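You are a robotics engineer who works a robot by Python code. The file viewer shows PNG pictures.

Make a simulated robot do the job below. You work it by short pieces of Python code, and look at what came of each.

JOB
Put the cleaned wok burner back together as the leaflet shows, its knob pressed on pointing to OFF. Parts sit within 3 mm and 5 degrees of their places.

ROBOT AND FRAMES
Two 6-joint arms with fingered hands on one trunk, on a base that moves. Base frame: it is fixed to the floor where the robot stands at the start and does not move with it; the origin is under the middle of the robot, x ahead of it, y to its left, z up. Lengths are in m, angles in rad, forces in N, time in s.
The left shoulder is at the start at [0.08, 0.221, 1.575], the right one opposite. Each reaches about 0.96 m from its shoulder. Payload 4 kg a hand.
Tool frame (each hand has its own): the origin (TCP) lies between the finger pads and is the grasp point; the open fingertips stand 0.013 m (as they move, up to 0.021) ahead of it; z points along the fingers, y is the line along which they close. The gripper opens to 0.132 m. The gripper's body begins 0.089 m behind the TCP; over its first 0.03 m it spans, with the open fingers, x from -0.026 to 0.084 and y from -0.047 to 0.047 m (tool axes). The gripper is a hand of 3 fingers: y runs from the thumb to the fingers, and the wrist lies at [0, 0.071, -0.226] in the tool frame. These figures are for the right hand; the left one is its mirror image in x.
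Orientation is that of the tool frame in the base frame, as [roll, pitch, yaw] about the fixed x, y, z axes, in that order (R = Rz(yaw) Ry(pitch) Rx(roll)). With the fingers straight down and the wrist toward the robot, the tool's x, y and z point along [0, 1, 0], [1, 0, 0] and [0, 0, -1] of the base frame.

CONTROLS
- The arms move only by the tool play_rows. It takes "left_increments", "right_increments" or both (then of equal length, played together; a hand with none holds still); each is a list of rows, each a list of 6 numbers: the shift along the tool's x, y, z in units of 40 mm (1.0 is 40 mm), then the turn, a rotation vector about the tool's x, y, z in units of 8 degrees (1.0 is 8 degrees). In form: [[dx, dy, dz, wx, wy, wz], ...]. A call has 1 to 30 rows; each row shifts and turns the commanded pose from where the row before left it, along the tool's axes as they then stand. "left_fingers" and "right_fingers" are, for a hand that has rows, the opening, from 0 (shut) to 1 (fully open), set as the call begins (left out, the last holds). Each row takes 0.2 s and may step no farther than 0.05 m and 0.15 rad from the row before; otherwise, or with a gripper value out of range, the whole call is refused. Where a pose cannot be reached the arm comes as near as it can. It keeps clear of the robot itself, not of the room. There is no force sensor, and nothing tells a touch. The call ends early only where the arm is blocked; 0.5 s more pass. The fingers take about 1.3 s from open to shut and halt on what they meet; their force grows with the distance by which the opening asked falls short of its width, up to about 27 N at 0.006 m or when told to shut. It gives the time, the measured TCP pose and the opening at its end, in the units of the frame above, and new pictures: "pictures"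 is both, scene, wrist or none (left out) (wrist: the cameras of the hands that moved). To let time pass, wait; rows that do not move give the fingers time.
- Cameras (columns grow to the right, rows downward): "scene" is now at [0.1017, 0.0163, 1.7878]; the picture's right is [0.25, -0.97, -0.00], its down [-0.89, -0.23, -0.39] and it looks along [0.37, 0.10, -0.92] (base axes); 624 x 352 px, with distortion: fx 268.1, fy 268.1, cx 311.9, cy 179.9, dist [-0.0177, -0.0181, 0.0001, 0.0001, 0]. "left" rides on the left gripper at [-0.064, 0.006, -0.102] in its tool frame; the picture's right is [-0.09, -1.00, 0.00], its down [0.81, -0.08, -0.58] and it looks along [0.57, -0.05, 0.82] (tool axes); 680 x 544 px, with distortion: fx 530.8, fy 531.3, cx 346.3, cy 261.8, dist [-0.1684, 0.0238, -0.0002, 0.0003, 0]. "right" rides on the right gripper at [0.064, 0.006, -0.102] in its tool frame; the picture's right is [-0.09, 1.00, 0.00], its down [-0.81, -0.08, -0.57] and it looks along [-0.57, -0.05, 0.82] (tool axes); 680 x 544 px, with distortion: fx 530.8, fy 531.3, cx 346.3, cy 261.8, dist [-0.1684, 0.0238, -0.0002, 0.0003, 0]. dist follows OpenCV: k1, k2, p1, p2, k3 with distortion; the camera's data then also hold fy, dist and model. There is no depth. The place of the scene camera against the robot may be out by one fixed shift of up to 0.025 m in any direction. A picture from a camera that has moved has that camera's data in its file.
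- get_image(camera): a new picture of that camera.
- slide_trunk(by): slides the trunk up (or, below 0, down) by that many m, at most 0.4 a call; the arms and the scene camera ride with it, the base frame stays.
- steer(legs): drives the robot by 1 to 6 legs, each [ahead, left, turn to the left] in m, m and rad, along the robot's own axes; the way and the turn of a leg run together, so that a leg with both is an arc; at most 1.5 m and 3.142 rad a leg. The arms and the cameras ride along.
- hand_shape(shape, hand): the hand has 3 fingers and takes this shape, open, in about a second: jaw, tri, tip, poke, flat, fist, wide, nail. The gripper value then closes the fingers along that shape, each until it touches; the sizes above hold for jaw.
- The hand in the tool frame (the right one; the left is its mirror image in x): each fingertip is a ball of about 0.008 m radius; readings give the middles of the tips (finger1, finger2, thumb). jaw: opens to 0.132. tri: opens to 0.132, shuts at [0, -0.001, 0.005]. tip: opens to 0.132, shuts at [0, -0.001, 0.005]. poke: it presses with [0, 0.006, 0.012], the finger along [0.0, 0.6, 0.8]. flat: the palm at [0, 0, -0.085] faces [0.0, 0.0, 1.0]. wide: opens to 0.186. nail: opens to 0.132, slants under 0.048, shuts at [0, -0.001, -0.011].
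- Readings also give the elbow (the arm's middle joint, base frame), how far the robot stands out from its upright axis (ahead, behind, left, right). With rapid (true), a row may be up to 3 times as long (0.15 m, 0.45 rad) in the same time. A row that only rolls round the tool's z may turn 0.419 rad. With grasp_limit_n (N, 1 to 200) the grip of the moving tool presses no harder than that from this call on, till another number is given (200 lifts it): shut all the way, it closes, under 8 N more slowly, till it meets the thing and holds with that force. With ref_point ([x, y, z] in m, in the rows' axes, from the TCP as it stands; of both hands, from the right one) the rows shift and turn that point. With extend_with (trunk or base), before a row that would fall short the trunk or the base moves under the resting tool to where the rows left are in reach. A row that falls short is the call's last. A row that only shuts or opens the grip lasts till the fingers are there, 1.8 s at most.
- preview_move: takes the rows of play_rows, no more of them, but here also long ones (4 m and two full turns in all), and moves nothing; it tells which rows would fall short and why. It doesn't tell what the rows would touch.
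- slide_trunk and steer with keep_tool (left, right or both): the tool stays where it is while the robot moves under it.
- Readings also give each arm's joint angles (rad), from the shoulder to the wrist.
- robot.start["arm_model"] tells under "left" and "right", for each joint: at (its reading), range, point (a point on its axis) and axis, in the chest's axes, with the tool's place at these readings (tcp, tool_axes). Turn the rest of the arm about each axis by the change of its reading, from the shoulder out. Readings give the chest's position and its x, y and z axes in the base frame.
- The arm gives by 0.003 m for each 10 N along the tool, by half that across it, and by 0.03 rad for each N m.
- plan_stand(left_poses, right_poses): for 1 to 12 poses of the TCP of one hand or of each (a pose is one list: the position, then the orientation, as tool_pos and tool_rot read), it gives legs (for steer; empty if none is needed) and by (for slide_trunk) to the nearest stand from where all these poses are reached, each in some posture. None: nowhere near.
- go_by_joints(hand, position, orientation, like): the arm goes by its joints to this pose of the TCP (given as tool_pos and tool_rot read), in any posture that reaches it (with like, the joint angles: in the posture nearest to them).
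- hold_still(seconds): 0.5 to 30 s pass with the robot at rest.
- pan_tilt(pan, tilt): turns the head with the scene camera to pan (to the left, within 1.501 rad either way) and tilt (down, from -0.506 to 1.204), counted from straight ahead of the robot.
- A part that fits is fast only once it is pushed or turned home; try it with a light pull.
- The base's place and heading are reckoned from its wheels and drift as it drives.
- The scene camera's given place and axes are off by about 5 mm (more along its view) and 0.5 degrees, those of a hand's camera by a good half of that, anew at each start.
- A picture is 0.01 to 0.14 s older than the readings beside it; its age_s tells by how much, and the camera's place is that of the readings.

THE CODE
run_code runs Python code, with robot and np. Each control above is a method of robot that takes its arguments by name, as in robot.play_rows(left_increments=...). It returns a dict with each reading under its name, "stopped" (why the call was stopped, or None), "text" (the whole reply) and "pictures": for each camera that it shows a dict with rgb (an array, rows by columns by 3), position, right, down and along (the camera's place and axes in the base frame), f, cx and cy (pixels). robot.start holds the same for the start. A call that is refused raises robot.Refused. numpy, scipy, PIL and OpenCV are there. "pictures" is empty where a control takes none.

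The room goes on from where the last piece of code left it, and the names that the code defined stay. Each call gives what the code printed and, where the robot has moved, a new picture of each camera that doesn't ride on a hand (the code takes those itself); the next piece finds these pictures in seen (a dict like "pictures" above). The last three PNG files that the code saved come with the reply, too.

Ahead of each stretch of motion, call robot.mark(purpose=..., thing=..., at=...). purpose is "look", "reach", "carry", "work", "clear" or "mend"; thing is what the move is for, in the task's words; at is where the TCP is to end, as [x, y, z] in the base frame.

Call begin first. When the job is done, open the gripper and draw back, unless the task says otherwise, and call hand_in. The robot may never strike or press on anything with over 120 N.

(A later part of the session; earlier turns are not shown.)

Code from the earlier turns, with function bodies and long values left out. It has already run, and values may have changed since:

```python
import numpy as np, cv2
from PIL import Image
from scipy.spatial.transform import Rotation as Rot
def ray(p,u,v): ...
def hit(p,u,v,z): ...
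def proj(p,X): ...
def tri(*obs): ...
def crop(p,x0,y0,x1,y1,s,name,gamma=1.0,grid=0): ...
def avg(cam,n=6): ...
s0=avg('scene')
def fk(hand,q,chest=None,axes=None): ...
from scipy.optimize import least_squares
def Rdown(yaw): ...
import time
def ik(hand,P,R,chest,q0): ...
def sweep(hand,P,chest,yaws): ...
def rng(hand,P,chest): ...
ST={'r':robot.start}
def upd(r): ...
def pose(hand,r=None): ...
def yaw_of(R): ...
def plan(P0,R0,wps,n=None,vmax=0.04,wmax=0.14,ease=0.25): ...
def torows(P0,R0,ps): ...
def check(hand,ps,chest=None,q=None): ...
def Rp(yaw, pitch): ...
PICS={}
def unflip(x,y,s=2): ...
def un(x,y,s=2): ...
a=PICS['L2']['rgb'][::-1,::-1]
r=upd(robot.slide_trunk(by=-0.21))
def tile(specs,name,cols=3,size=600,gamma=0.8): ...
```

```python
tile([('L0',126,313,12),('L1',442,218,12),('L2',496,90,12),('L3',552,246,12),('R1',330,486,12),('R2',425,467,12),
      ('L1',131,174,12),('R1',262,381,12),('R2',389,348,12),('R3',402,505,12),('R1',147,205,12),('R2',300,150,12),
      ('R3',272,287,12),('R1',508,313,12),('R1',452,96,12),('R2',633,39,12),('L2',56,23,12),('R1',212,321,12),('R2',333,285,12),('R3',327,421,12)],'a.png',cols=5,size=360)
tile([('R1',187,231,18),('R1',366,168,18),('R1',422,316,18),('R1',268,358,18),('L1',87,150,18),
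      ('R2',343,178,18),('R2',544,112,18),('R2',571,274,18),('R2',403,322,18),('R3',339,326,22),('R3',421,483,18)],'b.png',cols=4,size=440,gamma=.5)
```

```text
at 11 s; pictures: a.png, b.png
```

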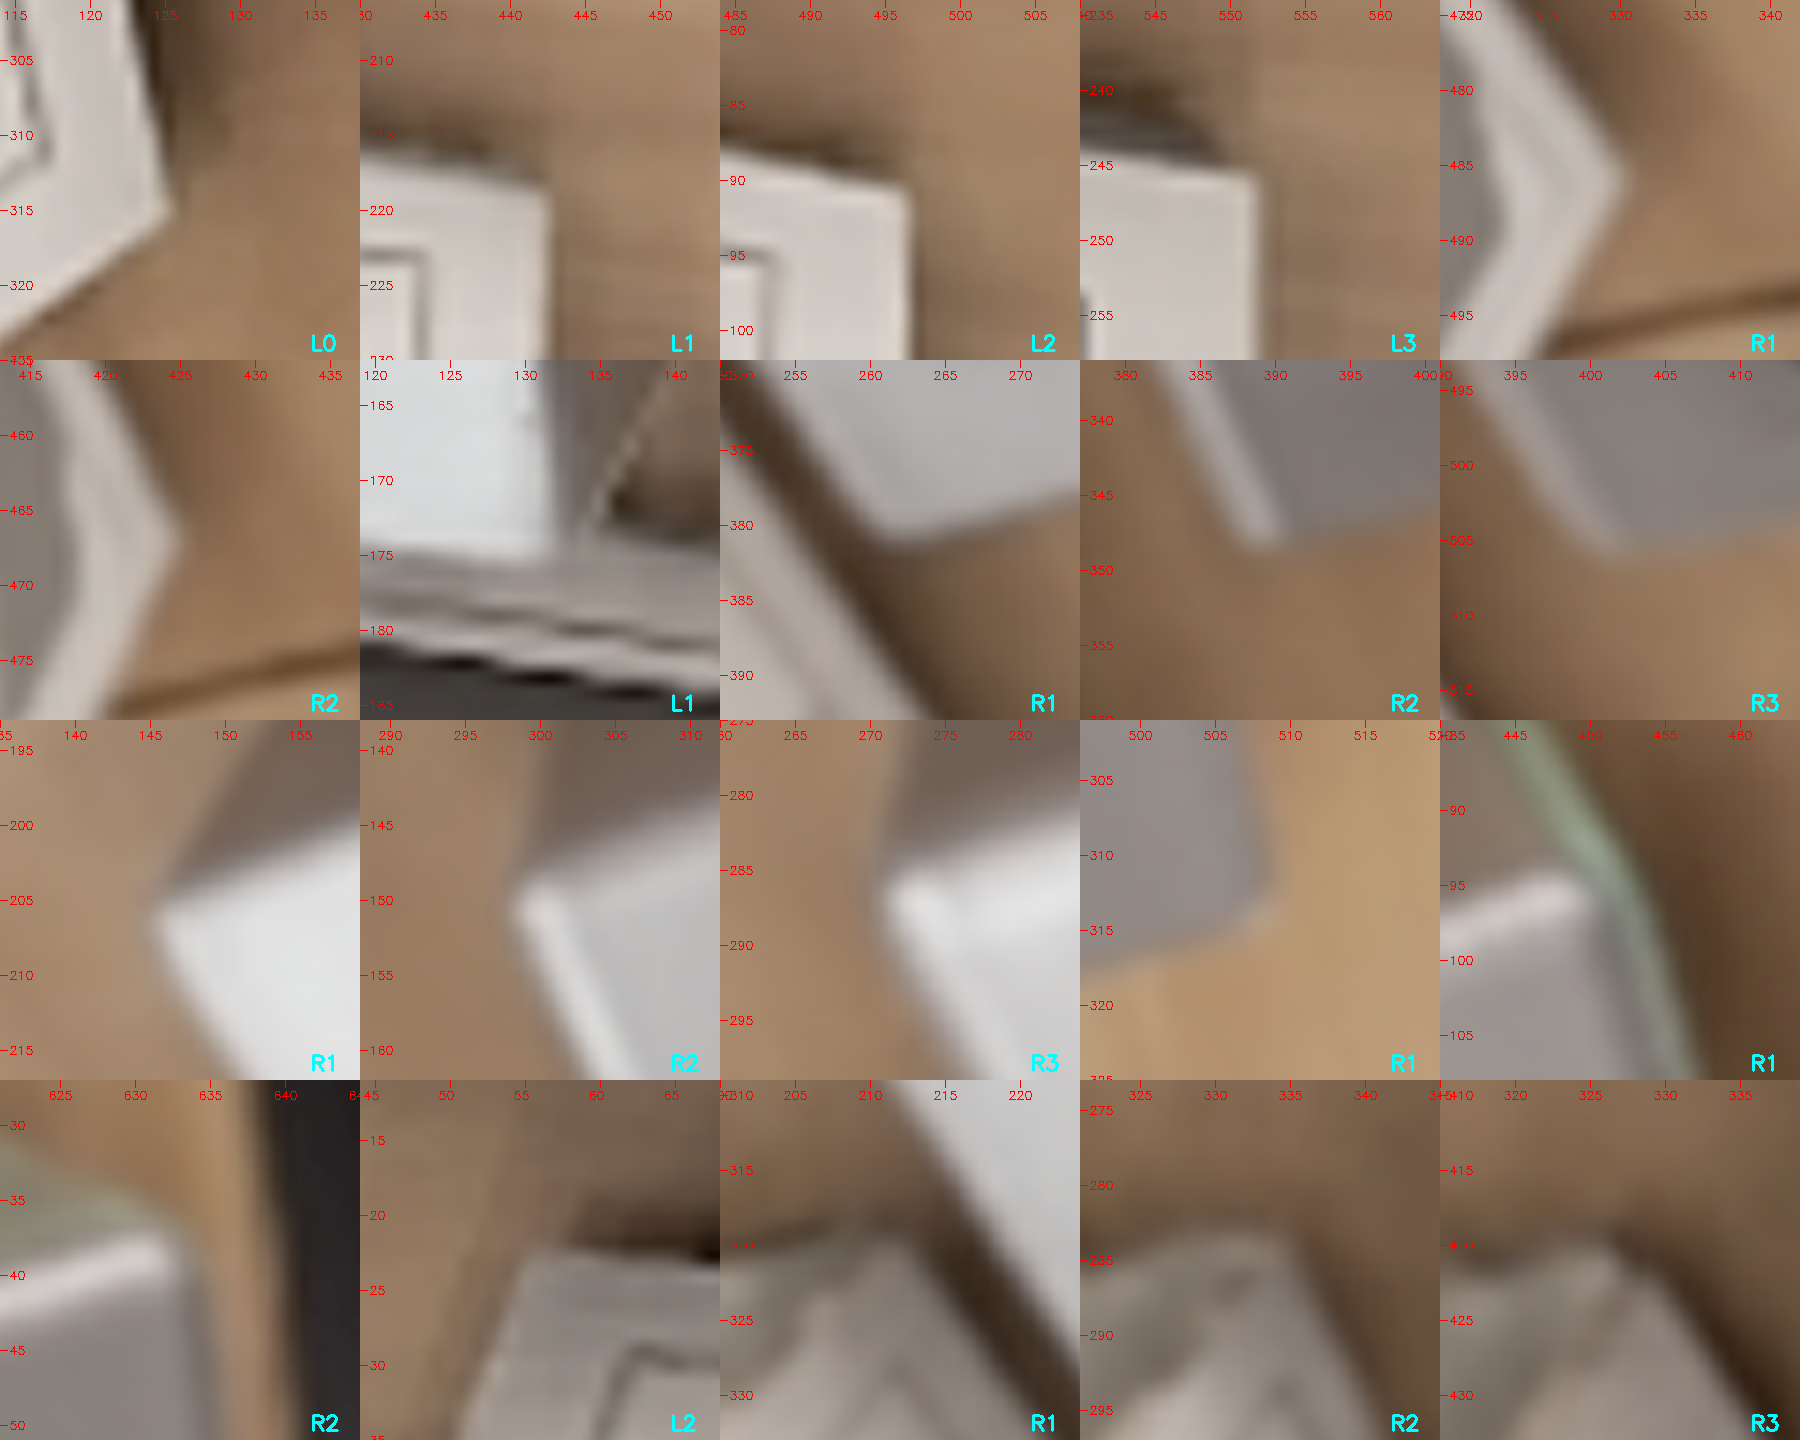

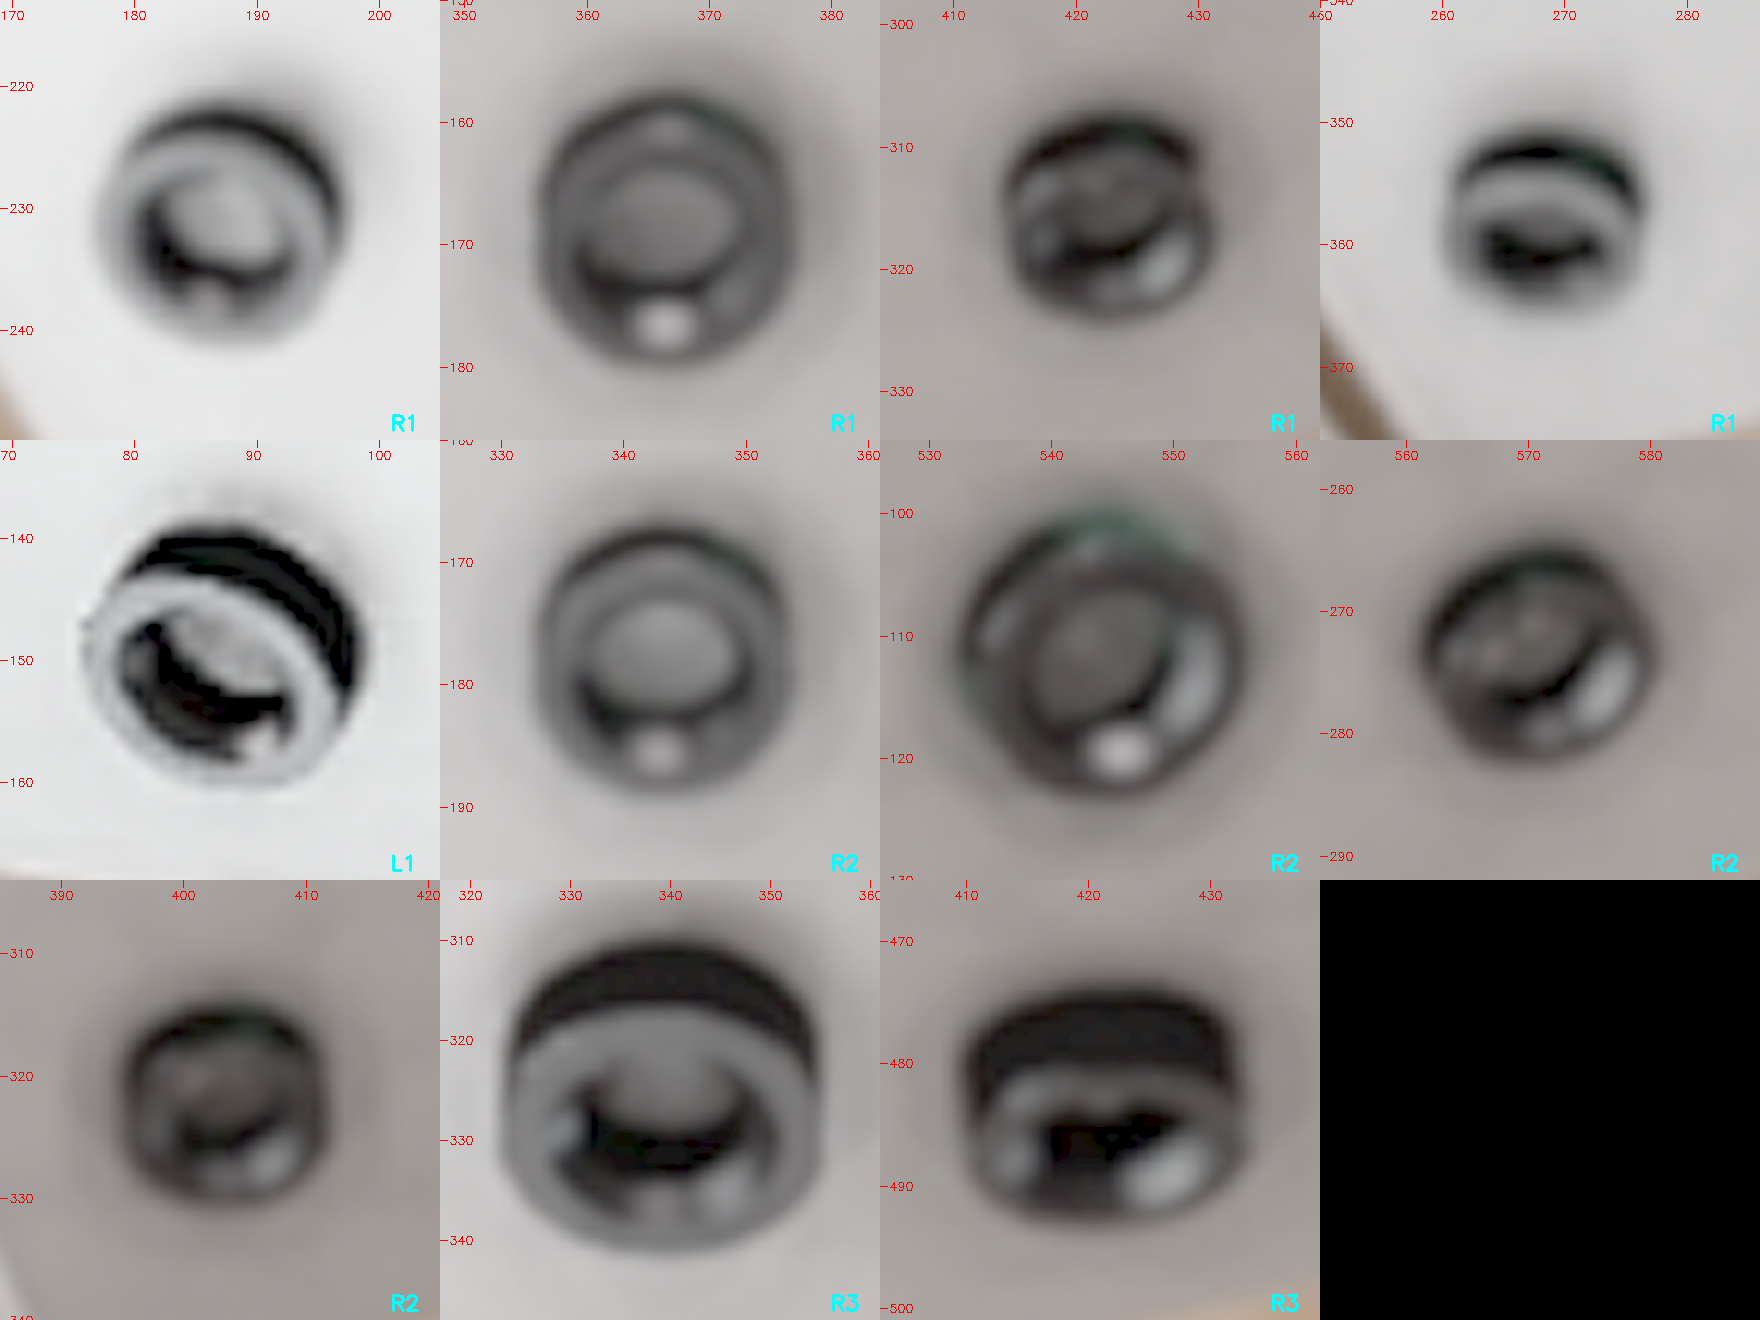

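```python
from scipy.ndimage import map_coordinates, gaussian_filter
OBS={} # point name -> {pic:(u,v,sigma)}
def ob(n,s=0.6,**kw):
    OBS.setdefault(n,{}).update({k:(v[0],v[1],s) for k,v in kw.items()})
ob('jet',R1=(309.8,284.5),R2=(469.8,237.0),R3=(522.5,401.2))
ob('ign',R1=(300.3,269.4),R2=(464.6,219.5),R3=(518.5,383.8))
ob('ign0',R1=(301.4,256.7),R2=(460.5,207.5),R3=(510.4,359.7))
ob('spin',R1=(453.3,238),R2=(619.2,187.5))
ob('sBR',R1=(186.8,232.7),R2=(343.4,180.2),R3=(339.2,328.9))
ob('sFR',R1=(366.3,170.7),R2=(545.2,113.5))
ob('sFL',R1=(423.0,317.7),R2=(571.6,275.2))
ob('sBL',R1=(268.0,360.0),L1=(86.3,151.7),R2=(403.6,324.2),R3=(422.0,486.9))
ob('leaf',L0=(125.7,315.4),L1=(442.7,218.6),L2=(496.6,90.6),L3=(551.7,245.9),R1=(330.7,486.3),R2=(425.2,467.2))
ob('hBL',s=1,L1=(132.3,175.5),R1=(261.0,381.7),R2=(388.2,349),R3=(400.8,506.5))
ob('hBR',s=1,R1=(145.3,206),R2=(298.3,149.7),R3=(271,286))
ob('hFR',s=1,R1=(450,94.5),R2=(632.7,37.3))
ob('btop',L0=(284.3,181.3),L1=(339.3,111.3),L3=(394.2,29),R1=(375.5,435),R2=(487.5,408.3))
ob('ringc',s=1.5,L0=(541,80),R1=(460,371),R2=(582.5,337.7))
CAL={'L':np.zeros(6),'R':np.zeros(6),'S':np.zeros(6),'st':np.zeros(3)}
PN={}
STAND0={'L0','L1','R1','S0','S1'}
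LOOSE={'L2','R2','S2'}
def cam(k,cal=None,pn=None):
    cal=cal or CAL; pn=PN if pn is None else pn
    p=PICS[k];A=np.array([p['right'],p['down'],p['along']],float).T
    U,_,V=np.linalg.svd(A);A=U@V
    c=cal[k[0]];e=pn.get(k,np.zeros(6))
    pos=np.array(p['position'])+A@c[:3]+e[:3]
    A=Rot.from_rotvec(e[3:]).as_matrix()@A@Rot.from_rotvec(c[3:]).as_matrix()
    if k in STAND0:
        Rz=Rot.from_rotvec([0,0,cal['st'][2]]).as_matrix();pos=Rz@pos+np.r_[cal['st'][:2],0];A=Rz@A
    q=dict(p);q.update(position=pos,right=A[:,0],down=A[:,1],along=A[:,2]);return q
def norm_pts(p,uv):
    K=np.array([[p['f'],0,p['cx']],[0,p['fy'],p['cy']],[0,0,1]])
    return cv2.undistortPointsIter(np.array(uv,float).reshape(-1,1,2),K,np.array(p['dist'],float),None,None,(3,100,1e-10))[:,0]
def hits(p,uv,z):
    n=norm_pts(p,uv);d=n[:,:1]*p['right']+n[:,1:]*p['down']+p['along']
    return p['position']+d*((z-p['position'][2])/d[:,2:])
def circ(c,a): return np.c_[c[0]+c[3]*np.cos(a),c[1]+c[3]*np.sin(a),np.full(len(a),c[2])]
def circ_res(p,c,uv):
    X=hits(p,uv,c[2]);a=np.arctan2(X[:,1]-c[1],X[:,0]-c[0])
    u0=proj(p,circ(c,a));t=proj(p,circ(c,a+1e-3))-u0;t/=np.linalg.norm(t,axis=1)[:,None]
    d=uv-u0;return d[:,0]*t[:,1]-d[:,1]*t[:,0]
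def edges(p,c,a0=0,a1=360,n=60,w=3,pol=0,thr=4,rel=False,sig=0.7):
    """angles in deg (base frame; rel: counted from the direction away from the camera)"""
    off=np.arctan2(c[1]-p['position'][1],c[0]-p['position'][0]) if rel else 0
    a=np.radians(np.linspace(a0,a1,n,endpoint=False))+off
    u=proj(p,circ(c,a));t=proj(p,circ(c,a+1e-3))-u;t/=np.linalg.norm(t,axis=1)[:,None]
    nn=np.c_[t[:,1],-t[:,0]];uo=proj(p,circ([c[0],c[1],c[2],c[3]+1e-3],a))-u;nn*=np.sign((nn*uo).sum(1))[:,None]
    im=gaussian_filter(p['rgb'].astype(float),(sig,sig,0));s=np.arange(-w,w+.01,.1);out=[]
    H,W=im.shape[:2]
    for i in range(len(a)):
        if not(w+2<u[i,0]<W-w-2 and w+2<u[i,1]<H-w-2): continue
        pr=0
        for tt in(-1,0,1):
            xy=u[i]+s[:,None]*nn[i]+tt*t[i]
            pr=pr+np.stack([map_coordinates(im[...,ch],[xy[:,1],xy[:,0]],order=1) for ch in range(3)],1)/3
        g=np.gradient(gaussian_filter(pr,(4,0),mode='nearest'),0.1,axis=0)
        m=np.linalg.norm(g,axis=1)/1.73 if pol==0 else pol*g.mean(1)
        j=np.argmax(m)
        if 2<j<len(s)-3 and m[j]>thr: out.append(u[i]+s[j]*nn[i])
    return np.array(out).reshape(-1,2)
PT={n:tri(*[(PICS[k],u,v) for k,(u,v,s) in o.items()])[0] for n,o in OBS.items()}
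CIRC={};CE={}
EXTRA=[]
def ba(verbose=True,sp=0.0003,sr=0.0008):
    pics=sorted({k for o in OBS.values() for k in o}|{k for o in CE.values() for k in o})
    pn_=list(OBS);cn=list(CE)
    def unpack(x):
        cal={'L':x[0:6],'R':x[6:12],'S':x[12:18],'st':x[18:21]};i=21
        pn={k:x[i+6*j:i+6*j+6] for j,k in enumerate(pics)};i+=6*len(pics)
        pt={k:x[i+3*j:i+3*j+3] for j,k in enumerate(pn_)};i+=3*len(pn_)
        ci={k:x[i+4*j:i+4*j+4] for j,k in enumerate(cn)}
        return cal,pn,pt,ci
    x0=np.r_[CAL['L'],CAL['R'],CAL['S'],CAL['st'],np.ravel([PN.get(k,np.zeros(6)) for k in pics]),np.ravel([PT[k] for k in pn_]),np.ravel([CIRC[k] for k in cn])]
    hs=np.r_[[.002]*3,[.004]*3]
    def f(x,rep=False):
        cal,pn,pt,ci=unpack(x);cs={k:cam(k,cal,pn) for k in pics}
        R=[cal['L']/hs,cal['R']/hs,cal['S']/np.r_[[.015]*3,[.008]*3],cal['st']/[.003,.003,.003]]
        for k in pics: R.append(pn[k]/(np.r_[[.003]*3,[.004]*3] if k in LOOSE else np.r_[[sp]*3,[sr]*3]))
        for n in pn_:
            for k,(u,v,s) in OBS[n].items():
                e=proj(cs[k],pt[n])[0]-[u,v];R.append(e/s)
                if rep and np.linalg.norm(e)>1.5*s: print('  res',n,k,e.round(1))
        for n in cn:
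            for k,uv in CE[n].items():
                e=circ_res(cs[k],ci[n],uv);R.append(np.tanh(e/1.0)*1.0/0.5*np.sqrt(min(1,8/len(uv))))
                if rep: print('  circ',n,k,len(uv),e.mean().round(2),e.std().round(2))
        for fn in EXTRA: R.append(np.atleast_1d(fn(pt,ci,cal)))
        return np.concatenate(R)
    s=least_squares(f,x0,x_scale=1e-3,max_nfev=15)
    cal,pn,pt,ci=unpack(s.x);CAL.update(cal);PN.update(pn);PT.update(pt);CIRC.update(ci)
    sd=np.sqrt(np.diag(np.linalg.pinv(s.jac.T@s.jac)));sc,_,spt,sci=unpack(sd)
    if verbose:
        f(s.x,True);print('cost',s.cost)
        for k in cal: print(k,(cal[k]*1000).round(1),'+-',(sc[k]*1000).round(1))
        for k in pt: print(k,pt[k].round(4),(spt[k]*1000).round(1))
        for k in ci: print(k,ci[k].round(4),(sci[k]*1000).round(1))
np.set_printoptions(suppress=True,linewidth=150)
t=time.time();ba();print(time.time()-t)
for k in PN: print(k,(PN[k]*1000).round(1))
```

```text
cost 5.074932664734259
L [ 1.3  0.1  1.1 -4.8  1.6 -1.3] +- [1.1 1.4 1.5 2.7 2.4 2.6]
R [-0.   0.7 -0.2 -1.9  2.1  2.3] +- [1.6 1.8 1.7 2.3 2.3 2.9]
S [ 0.  0.  0.  0. -0. -0.] +- [15. 15. 15.  8.  8.  8.]
st [-0.8  2.  -1.7] +- [0.9 1.3 1.7]
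jet [0.582  0.0393 0.7886] [1.1 1.8 2.2]
ign [0.5822 0.0151 0.7925] [1.1 1.8 2.2]
ign0 [0.5823 0.0139 0.7713] [1.1 1.8 2.3]
spin [0.4253 0.0388 0.7831] [1.4 2.5 3.4]
sBR [ 0.6809 -0.0569  0.7741] [1.3 1.8 2.6]
sFR [ 0.4844 -0.0582  0.7759] [1.3 2.1 3.3]
sFL [0.4838 0.1375 0.7759] [1.1 2.9 3.4]
sBL [0.6799 0.138  0.7763] [0.9 1.1 2. ]
leaf [0.7491 0.5179 0.7185] [1.2 1.7 2.7]
hBL [0.7102 0.1783 0.7675] [1.1 1.2 2.1]
hBR [ 0.7108 -0.0973  0.7652] [1.8 2.1 3.6]
hFR [ 0.39   -0.0995  0.7657] [1.9 2.4 4.7]
btop [0.6182 0.3732 0.74  ] [0.8 0.9 2.4]
ringc [0.4675 0.2964 0.7259] [1.5 1.8 3.1]
1.4437060356140137
L0 [-0.  -0.  -0.  -0.   0.1  0.1]
L1 [ 0.1  0.   0.1  0.1 -0.5 -0.1]
L2 [-0.  -0.5 -0.2 -0.5  0.1 -0.2]
L3 [-0.   0.  -0.1 -0.1  0.2  0.1]
R1 [-0.1  0.  -0.   0.   0.2  0.1]
R2 [-0.3 -1.1  0.5  0.8  0.4  1.2]
R3 [ 0.1 -0.   0.   0.  -0.1 -0.2]
at 11 s; pictures: none, as the robot has not moved
```

```python
def rad(k,uv,z,c=None):
    X=hits(cam(k),np.array(uv,float),z)
    if c is not None: return np.linalg.norm(X[:,:2]-c[:2],axis=1).round(4)
    A=np.c_[2*X[:,:2],np.ones(len(X))];s=np.linalg.lstsq(A,(X[:,:2]**2).sum(1),rcond=None)[0]
    return np.array([s[0],s[1],z,np.sqrt(s[2]+s[0]**2+s[1]**2)])
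CIRC['disc']=rad('R3',[(413,385),(545,300),(617,355),(495,443)],0.771)
CIRC['brim']=rad('L0',[(215.5,160),(359.5,165),(290,228.5),(285,96.5)],0.722)
CIRC['btopo']=rad('L0',[(257.5,180),(311.2,182),(285,206),(284,157)],0.74)
CIRC['ringo']=rad('L0',[(458,90),(619,60),(530,159),(490,20)],0.728)
CIRC['capo']=rad('R3',[(136.5,350),(261,370),(210,406),(190,316)],0.722)
print(CIRC)
def addc(n,k,**kw):
    e=edges(cam(k),CIRC[n],**kw)
    if len(e)>=5: CE.setdefault(n,{})[k]=e
for it in range(2):
    w=4 if it==0 else 2
    for k in['R1','R2','R3']: addc('disc',k,w=w,pol=1)
    for k in['L0','L1','L3','R1','R2']:
        addc('brim',k,w=w if k[0]=='L' else 2,a0=-100,a1=100,rel=True,thr=2)
        addc('btopo',k,w=2,a0=-110,a1=110,rel=True,thr=3)
    for k in['L0','R1','R2']: addc('ringo',k,w=w,a0=-90,a1=90,rel=True,thr=2)
    for k in['R1','R2','R3']: addc('capo',k,w=w,a0=-90,a1=90,rel=True,thr=2,pol=1)
    ba(verbose=it==1)
def ov(k,names,extra=[]):
    p=cam(k);a=np.linspace(0,2*np.pi,72)
    return [(proj(p,circ(CIRC[n] if isinstance(n,str) else n,a)),(0,255,0)) for n in names]+[(CE[n][k],(255,0,0)) for n in names if isinstance(n,str) and k in CE.get(n,{})]+[(proj(p,np.array(x)),(0,255,255)) for x in extra]
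tile([('L0',288,161,80,ov('L0',['brim','btopo'])),('L1',339,96,60,ov('L1',['brim','btopo'])),('L3',392,40,110,ov('L3',['brim','btopo'])),('R3',515,372,110,ov('R3',['disc'])),('L0',538,76,90,ov('L0',['ringo'])),('R2',240,229,55,ov('R2',['capo']))],'a.png')
```

```text
{'disc': array([0.58217467, 0.03725184, 0.771     , 0.07407923]), 'brim': array([0.61800799, 0.37191265, 0.722     , 0.04751138]), 'btopo': array([0.61813408, 0.37393439, 0.74      , 0.01711128]), 'ringo': array([0.46833784, 0.29773568, 0.728     , 0.05049607]), 'capo': array([ 0.82194616, -0.01514148,  0.722     ,  0.05250772])}
  circ disc R1 60 0.0 0.15
  circ disc R2 60 0.16 0.31
  circ disc R3 60 -0.15 0.34
  circ brim L0 60 -0.07 0.31
  circ brim L1 60 0.13 0.14
  circ brim L3 57 -0.05 0.15
  circ brim R1 60 0.04 0.33
  circ brim R2 60 0.07 0.22
  circ btopo L0 60 0.05 0.18
  circ btopo L1 60 -0.1 0.12
  circ btopo L3 60 -0.0 0.13
  circ btopo R1 60 -0.01 0.7
  circ btopo R2 60 -0.05 0.46
  circ ringo L0 60 -0.09 0.45
  circ ringo R1 60 0.08 0.19
  circ ringo R2 60 -0.05 0.2
  circ capo R1 48 -0.19 0.65
  circ capo R2 60 0.08 0.5
  circ capo R3 60 0.08 0.42
cost 34.346512373100225
L [ 1.2 -0.3  1.6 -3.7  2.4 -2.3] +- [0.9 1.3 1.3 2.3 2.2 2.4]
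R [ 0.5  2.  -0.   0.4  2.   3.2] +- [1.5 1.6 1.6 2.  1.9 2.5]
S [-0. -0. -0.  0.  0. -0.] +- [15. 15. 15.  8.  8.  8.]
st [-0.4  1.8 -1.4] +- [0.8 1.1 1.6]
jet [0.5819 0.0394 0.7888] [1.  1.7 2. ]
ign [0.5821 0.0152 0.7928] [1.  1.7 2. ]
ign0 [0.5822 0.014  0.7716] [1.  1.7 2.1]
spin [0.4253 0.0393 0.7829] [1.3 2.2 2.9]
sBR [ 0.6806 -0.0567  0.7745] [1.2 1.7 2.3]
sFR [ 0.4844 -0.0578  0.7759] [1.3 1.8 2.9]
sFL [0.4839 0.1378 0.7757] [1.  2.6 3.1]
sBL [0.6799 0.1384 0.7758] [0.9 0.9 1.8]
leaf [0.7493 0.5185 0.7169] [1.1 1.2 2.3]
hBL [0.7102 0.1787 0.767 ] [1.  1.1 1.9]
hBR [ 0.7104 -0.097   0.7656] [1.7 2.  3.3]
hFR [ 0.3899 -0.0989  0.7655] [1.8 2.2 4.1]
btop [0.6182 0.3732 0.7389] [0.7 0.7 2.1]
ringc [0.468  0.2956 0.726 ] [1.4 1.6 3. ]
disc [0.5821 0.04   0.769  0.0749] [0.9 1.4 1.8 0.3]
brim [0.6184 0.3732 0.7179 0.048 ] [0.7 0.7 2.1 0.3]
btopo [0.6182 0.3732 0.7404 0.0168] [0.7 0.7 2.  0.1]
ringo [0.4682 0.2977 0.7269 0.0501] [0.9 1.  2.  0.4]
capo [ 0.8248 -0.0112  0.7173  0.0533] [1.6 1.6 2.4 0.4]
at 11 s; pictures: a.png
```

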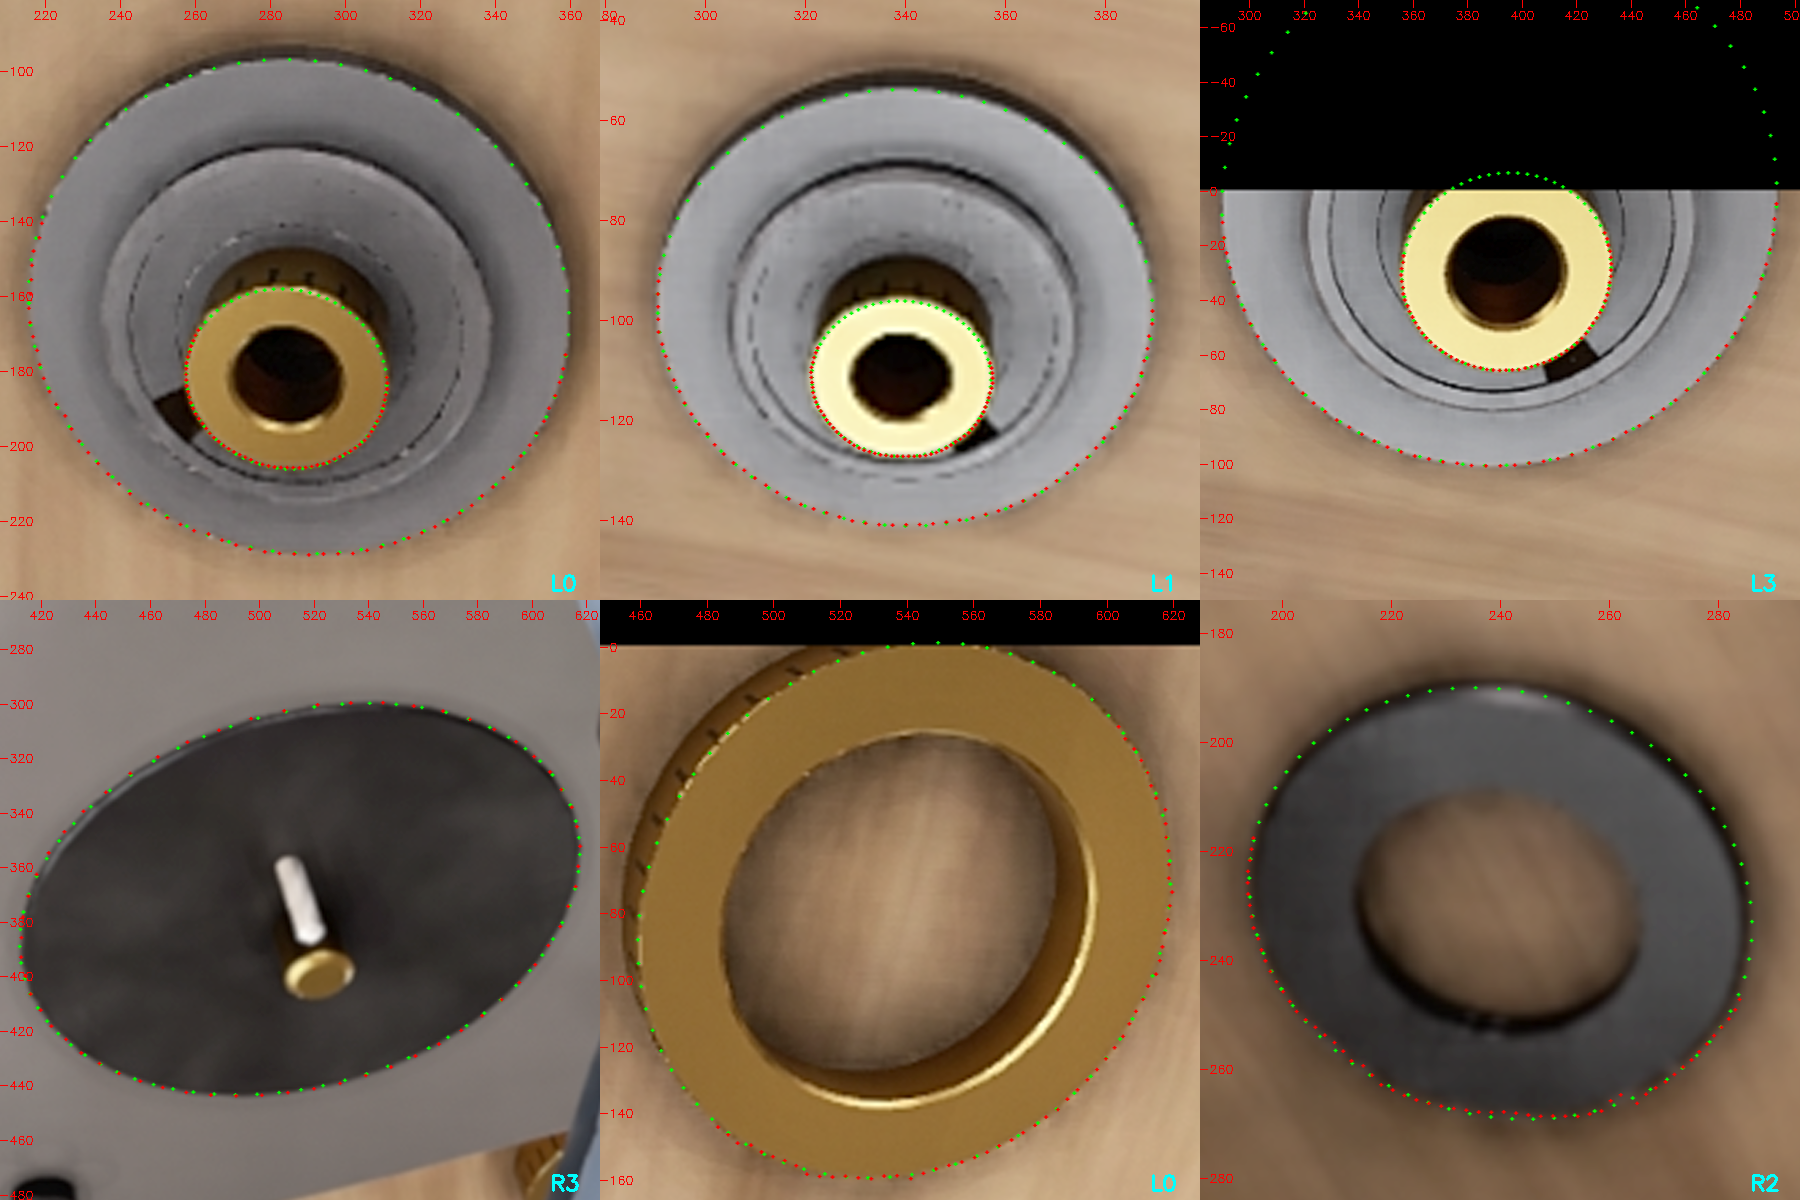

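```python
c=CIRC['brim']
for z in[0.718,0.722]:
  for k,uv in dict(L0=[(248.7,187.7),(258.3,198.8),(257,184.5),(261.5,195.5)],L3=[(428.5,61),(409.5,69.5),(423,54.5),(407.7,64.5)],L1=[(359,122.5),(350,126)]).items():
    X=hits(cam(k),np.array(uv),z)[:,:2]-c[:2]
    print(z,k,np.degrees(np.arctan2(X[:,1],X[:,0])).round(1),np.linalg.norm(X,axis=1).round(4))
CH=ST['r']['chest position']
def sw(hand,P,ys,q0=None):
    q=np.array(ST['r'][hand+'_joint angles']) if q0 is None else q0
    for y in ys:
        q,e=ik(hand,np.array(P),Rdown(y),np.array(ST['r']['chest position']),q);print(P,y,q.round(2),round(e,4))
for z in[0.745,0.80,0.85]: sw('left',[0.618,0.373,z],[10,30,40,50])
for z in[0.80,0.85]: sw('left',[0.582,0.04,z],[-60,-90,-100,-110])
```

```text
0.718 L0 [34.3 53.2 36.1 53.4] [0.0312 0.032  0.0249 0.0285]
0.718 L3 [49.1 30.1 48.5 29.9] [0.0317 0.0316 0.0271 0.0286]
0.718 L1 [47.3 29.1] [0.0316 0.0312]
0.722 L0 [31.5 51.5 32.7 51.4] [0.0295 0.0299 0.0232 0.0264]
0.722 L3 [50.5 30.7 50.2 30.4] [0.0298 0.0295 0.0253 0.0266]
0.722 L1 [50.2 30.8] [0.0296 0.0288]
[0.618, 0.373, 0.745] 10 [ 0.21  0.02  0.    1.6  -0.7  -1.59 -1.63] 0.0
[0.618, 0.373, 0.745] 30 [ 0.22  0.08  0.    1.52 -0.68 -1.79 -1.36] 0.0
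[0.618, 0.373, 0.745] 40 [ 0.23  0.11  0.    1.49 -0.65 -1.89 -1.22] 0.0
[0.618, 0.373, 0.745] 50 [ 0.24  0.14  0.    1.45 -0.6  -1.98 -1.08] 0.0
[0.618, 0.373, 0.8] 10 [ 0.21  0.02  0.    1.76 -0.71 -1.71 -1.73] 0.0
[0.618, 0.373, 0.8] 30 [ 0.22  0.08  0.    1.68 -0.71 -1.92 -1.46] 0.0
[0.618, 0.373, 0.8] 40 [ 0.23  0.11  0.    1.65 -0.69 -2.01 -1.33] 0.0018
[0.618, 0.373, 0.8] 50 [ 0.26  0.1   0.    1.65 -0.63 -2.01 -1.19] 0.0208
[0.618, 0.373, 0.85] 10 [ 0.21  0.04  0.    1.88 -0.73 -1.82 -1.83] 0.0
[0.618, 0.373, 0.85] 30 [ 0.22  0.1   0.    1.81 -0.75 -2.01 -1.57] 0.0034
[0.618, 0.373, 0.85] 40 [ 0.24  0.08  0.    1.81 -0.71 -2.01 -1.43] 0.0237
[0.618, 0.373, 0.85] 50 [ 0.27  0.06  0.    1.81 -0.66 -2.01 -1.29] 0.043
[0.582, 0.04, 0.8] -60 [-0.68 -0.09  0.    1.87 -0.64 -1.51 -1.99] 0.0
[0.582, 0.04, 0.8] -90 [-0.61 -0.17  0.    1.95 -0.4  -1.21 -2.5 ] 0.0
[0.582, 0.04, 0.8] -100 [-0.58 -0.18  0.    1.96 -0.28 -1.14 -2.71] 0.0
[0.582, 0.04, 0.8] -110 [-0.54 -0.19  0.    1.97 -0.14 -1.1  -2.93] 0.0
[0.582, 0.04, 0.85] -60 [-0.68 -0.06  0.    2.   -0.64 -1.63 -2.08] 0.0
[0.582, 0.04, 0.85] -90 [-0.61 -0.14  0.    2.07 -0.39 -1.35 -2.56] 0.0
[0.582, 0.04, 0.85] -100 [-0.58 -0.16  0.    2.09 -0.27 -1.29 -2.75] 0.0
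[0.582, 0.04, 0.85] -110 [-0.54 -0.17  0.    2.1  -0.13 -1.25 -2.95] 0.0
at 11 s; pictures: none, as the robot has not moved
```

```python
def go(hand,wps,fingers=None,n=None,vmax=0.04,wmax=0.14,ease=0.25,dry=False,other=None,**kw):
    P0,R0=pose(hand);ps=plan(P0,R0,wps,n=n,vmax=vmax,wmax=wmax,ease=ease)
    args={hand+'_increments':torows(P0,R0,ps)}
    if dry:
        check(hand,ps);print(len(ps),robot.preview_move(**args)['text']);return ps
    if fingers is not None: args[hand+'_fingers']=fingers
    if other: args.update(other(len(ps)))
    r=upd(robot.play_rows(**args,**kw))
    P,R=pose(hand)
    print(f"{hand} rows {len(ps)} t {r['time']} stopped {r['stopped']} pos {P} err mm {((P-ps[-1][0])*1000).round(1)} rot err deg {np.degrees(Rot.from_matrix(R@ps[-1][1].T).as_rotvec()).round(2)} yaw {yaw_of(R):.1f} grip {r[hand+'_grip_width']}\n tips {r[hand+'_fingertips']} q {r[hand+'_joint angles']} chest {r['chest position']}")
    return r
RD={}
def snap(i,cams='LRS',n=3):
    for c in cams:
        PICS[c+str(i)]=avg({'L':'left','R':'right','S':'scene'}[c],n)
    RD[i]=ST['r']
robot.mark(purpose='reach',thing='burner base',at=[0.6183,0.3732,0.785])
go('left',[([0.6183,0.3732,0.785],Rdown(32))],fingers=0.45,vmax=0.02,wmax=0.08)
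snap(4,'L')
tile([('L4',340,272,340,ov('L4',['brim','btopo']))],'a.png',cols=1,size=1200)
```

```text
left rows 7 t 12.6 stopped None pos [0.6182 0.3729 0.7868] err mm [-0.1 -0.3  1.8] rot err deg [ 0.13  0.08 -0.09] yaw 31.9 grip 0.0594
 tips [[-0.0117, 0.0366, 0.0056], [0.013, 0.037, 0.0046], [0.0002, -0.039, 0.0039]] q [0.223, 0.084, 0.0, 1.646, -0.702, -1.906, -1.415] chest [0.1747, 0.0011, 1.3658]
at 13 s; pictures: scene, a.png
```

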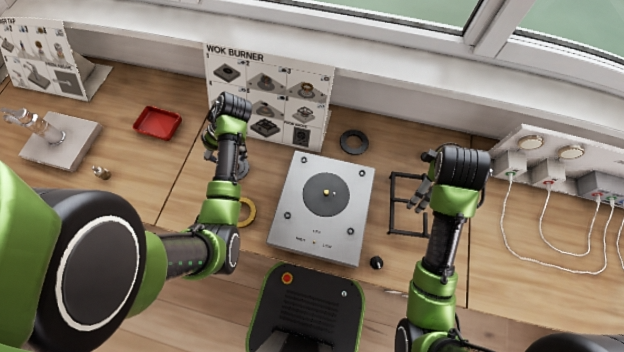

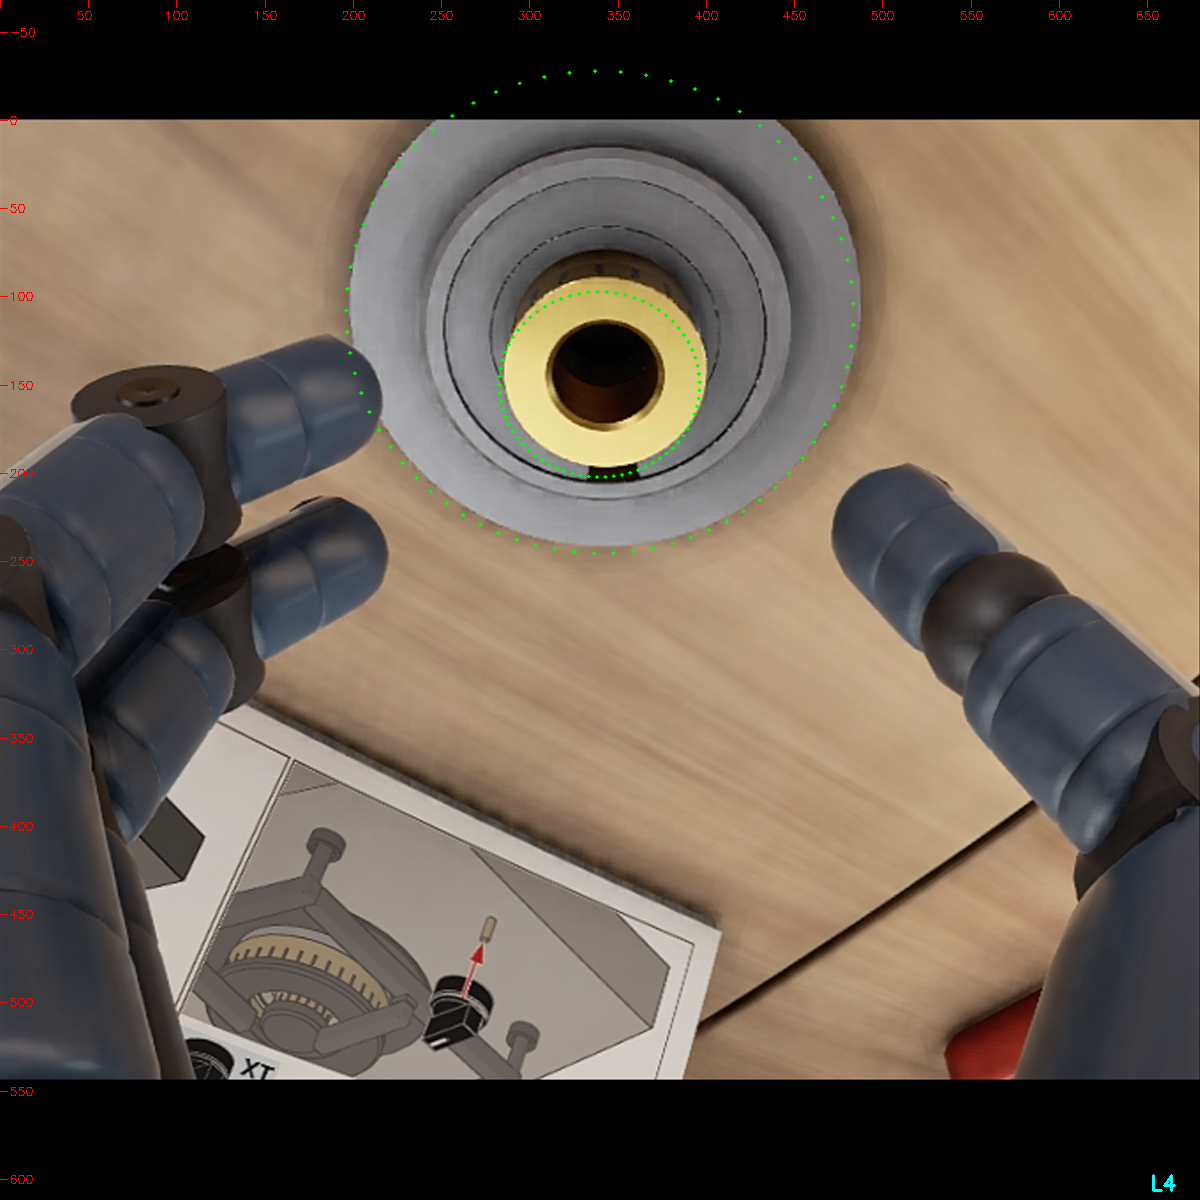

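```python
def sphere_pts(p,X,r):
    d=X-p['position'];d/=np.linalg.norm(d);a=np.cross(d,[0.3,0.5,0.8]);a/=np.linalg.norm(a);b=np.cross(d,a)
    t=np.linspace(0,2*np.pi,48)[:,None]
    return proj(p,X+r*(np.cos(t)*a+np.sin(t)*b))
def tips_ov(k,rd,p=None):
    hand={'L':'left','R':'right'}[k[0]];P,R=pose(hand,rd);p=p or cam(k)
    return [(sphere_pts(p,P+R@np.array(t),0.008),(0,255,0)) for t in rd[hand+'_fingertips']]
ob('btop',L4=(342.7,144.5))
ob('leaf',L4=(408,459.5),s=1)
PN['L4']=np.zeros(6)
ba(verbose=False)
for it in range(2):
    addc('btopo','L4',w=4,a0=-110,a1=110,rel=True,thr=3)
    e=np.vstack([edges(cam('L4'),CIRC['brim'],a0=-120,a1=50,rel=True,w=5,thr=2)])
    e=e[np.linalg.norm(e-[190,150],axis=1)>45]
    CE['brim']['L4']=e
    ba(verbose=it==1)
for k in PN: print(k,(PN[k]*1000).round(1))
print(PICS['L4']['position'],pose('left')[0]+pose('left')[1]@np.array([-0.064,0.006,-0.102]))
tile([('L4',340,130,160,ov('L4',['brim','btopo'])),('L4',190,200,90,tips_ov('L4',RD[4])+[(x,(255,0,0)) for x,_ in tips_ov('L4',RD[4],PICS['L4'])]),('L4',510,235,90,tips_ov('L4',RD[4])+[(x,(255,0,0)) for x,_ in tips_ov('L4',RD[4],PICS['L4'])]),('L4',405,460,15,[(proj(cam('L4'),PT['leaf']),(0,255,0))])],'a.png',cols=2,size=800)
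```

```text
circ disc R1 60 -0.02 0.17
  circ disc R2 60 0.16 0.31
  circ disc R3 60 -0.14 0.36
  circ brim L0 60 -0.02 0.3
  circ brim L1 60 0.18 0.16
  circ brim L3 57 -0.01 0.14
  circ brim R1 60 0.04 0.33
  circ brim R2 60 0.09 0.22
  circ brim L4 48 -0.08 0.14
  circ btopo L0 60 -0.0 0.17
  circ btopo L1 60 -0.1 0.11
  circ btopo L3 60 -0.1 0.15
  circ btopo R1 60 -0.04 0.71
  circ btopo R2 60 -0.06 0.46
  circ btopo L4 60 0.08 0.29
  circ ringo L0 60 -0.11 0.45
  circ ringo R1 60 0.1 0.2
  circ ringo R2 60 -0.03 0.19
  circ capo R1 48 -0.2 0.66
  circ capo R2 60 0.08 0.51
  circ capo R3 60 0.09 0.42
cost 42.4645204984131
L [ 0.2  1.5  0.4 -2.2  5.  -3.4] +- [0.8 1.1 1.2 2.  2.  2.3]
R [ 0.2  2.4 -1.  -0.7  2.4  1.8] +- [1.5 1.6 1.5 1.9 1.9 2.4]
S [ 0. -0. -0. -0. -0. -0.] +- [15. 15. 15.  8.  8.  8.]
st [-1.   1.1 -1.4] +- [0.7 1.1 1.5]
jet [0.5818 0.0393 0.7901] [0.9 1.7 1.9]
ign [0.582  0.0151 0.7941] [1.  1.6 1.9]
ign0 [0.5821 0.0139 0.7729] [1.  1.6 2. ]
spin [0.425  0.0389 0.784 ] [1.2 2.1 2.9]
sBR [ 0.6806 -0.0568  0.7759] [1.2 1.6 2.2]
sFR [ 0.4843 -0.0581  0.7769] [1.2 1.8 2.8]
sFL [0.4835 0.1375 0.777 ] [1.  2.6 3. ]
sBL [0.6795 0.1381 0.7776] [0.8 0.9 1.6]
leaf [0.7482 0.5179 0.7189] [1.  1.  1.9]
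hBL [0.7098 0.1784 0.7688] [1.  1.1 1.8]
hBR [ 0.7105 -0.0971  0.767 ] [1.7 1.9 3.3]
hFR [ 0.3898 -0.0994  0.7664] [1.7 2.1 4.1]
btop [0.6176 0.3727 0.741 ] [0.6 0.6 1.7]
ringc [0.4675 0.2949 0.7279] [1.3 1.5 2.9]
disc [0.582  0.0399 0.7702 0.0749] [0.9 1.4 1.7 0.3]
brim [0.6177 0.3726 0.72   0.0479] [0.6 0.6 1.8 0.2]
btopo [0.6175 0.3726 0.7425 0.0168] [0.6 0.6 1.7 0.1]
ringo [0.4676 0.297  0.7288 0.0501] [0.7 0.9 1.8 0.3]
capo [ 0.8248 -0.011   0.7189  0.0533] [1.6 1.5 2.3 0.4]
L0 [-0.2 -0.1 -0.  -0.2  0.2  0.4]
L1 [ 0.2  0.   0.1  0.3 -1.  -0.3]
L2 [ 0.  -0.7 -0.2 -0.6  0.1 -0.3]
L3 [-0.5 -0.  -0.3 -0.2  1.   0.1]
R1 [0.  0.1 0.1 0.3 0.1 0. ]
R2 [-0.7 -1.2  0.5  0.7 -1.   2. ]
R3 [ 0.  -0.  -0.  -0.3  0.  -0.1]
L4 [ 0.5  0.1  0.1  0.  -0.4  0.1]
[0.5667 0.3342 0.8879] [0.56718557 0.33374938 0.8887841 ]
at 13 s; pictures: a.png
```

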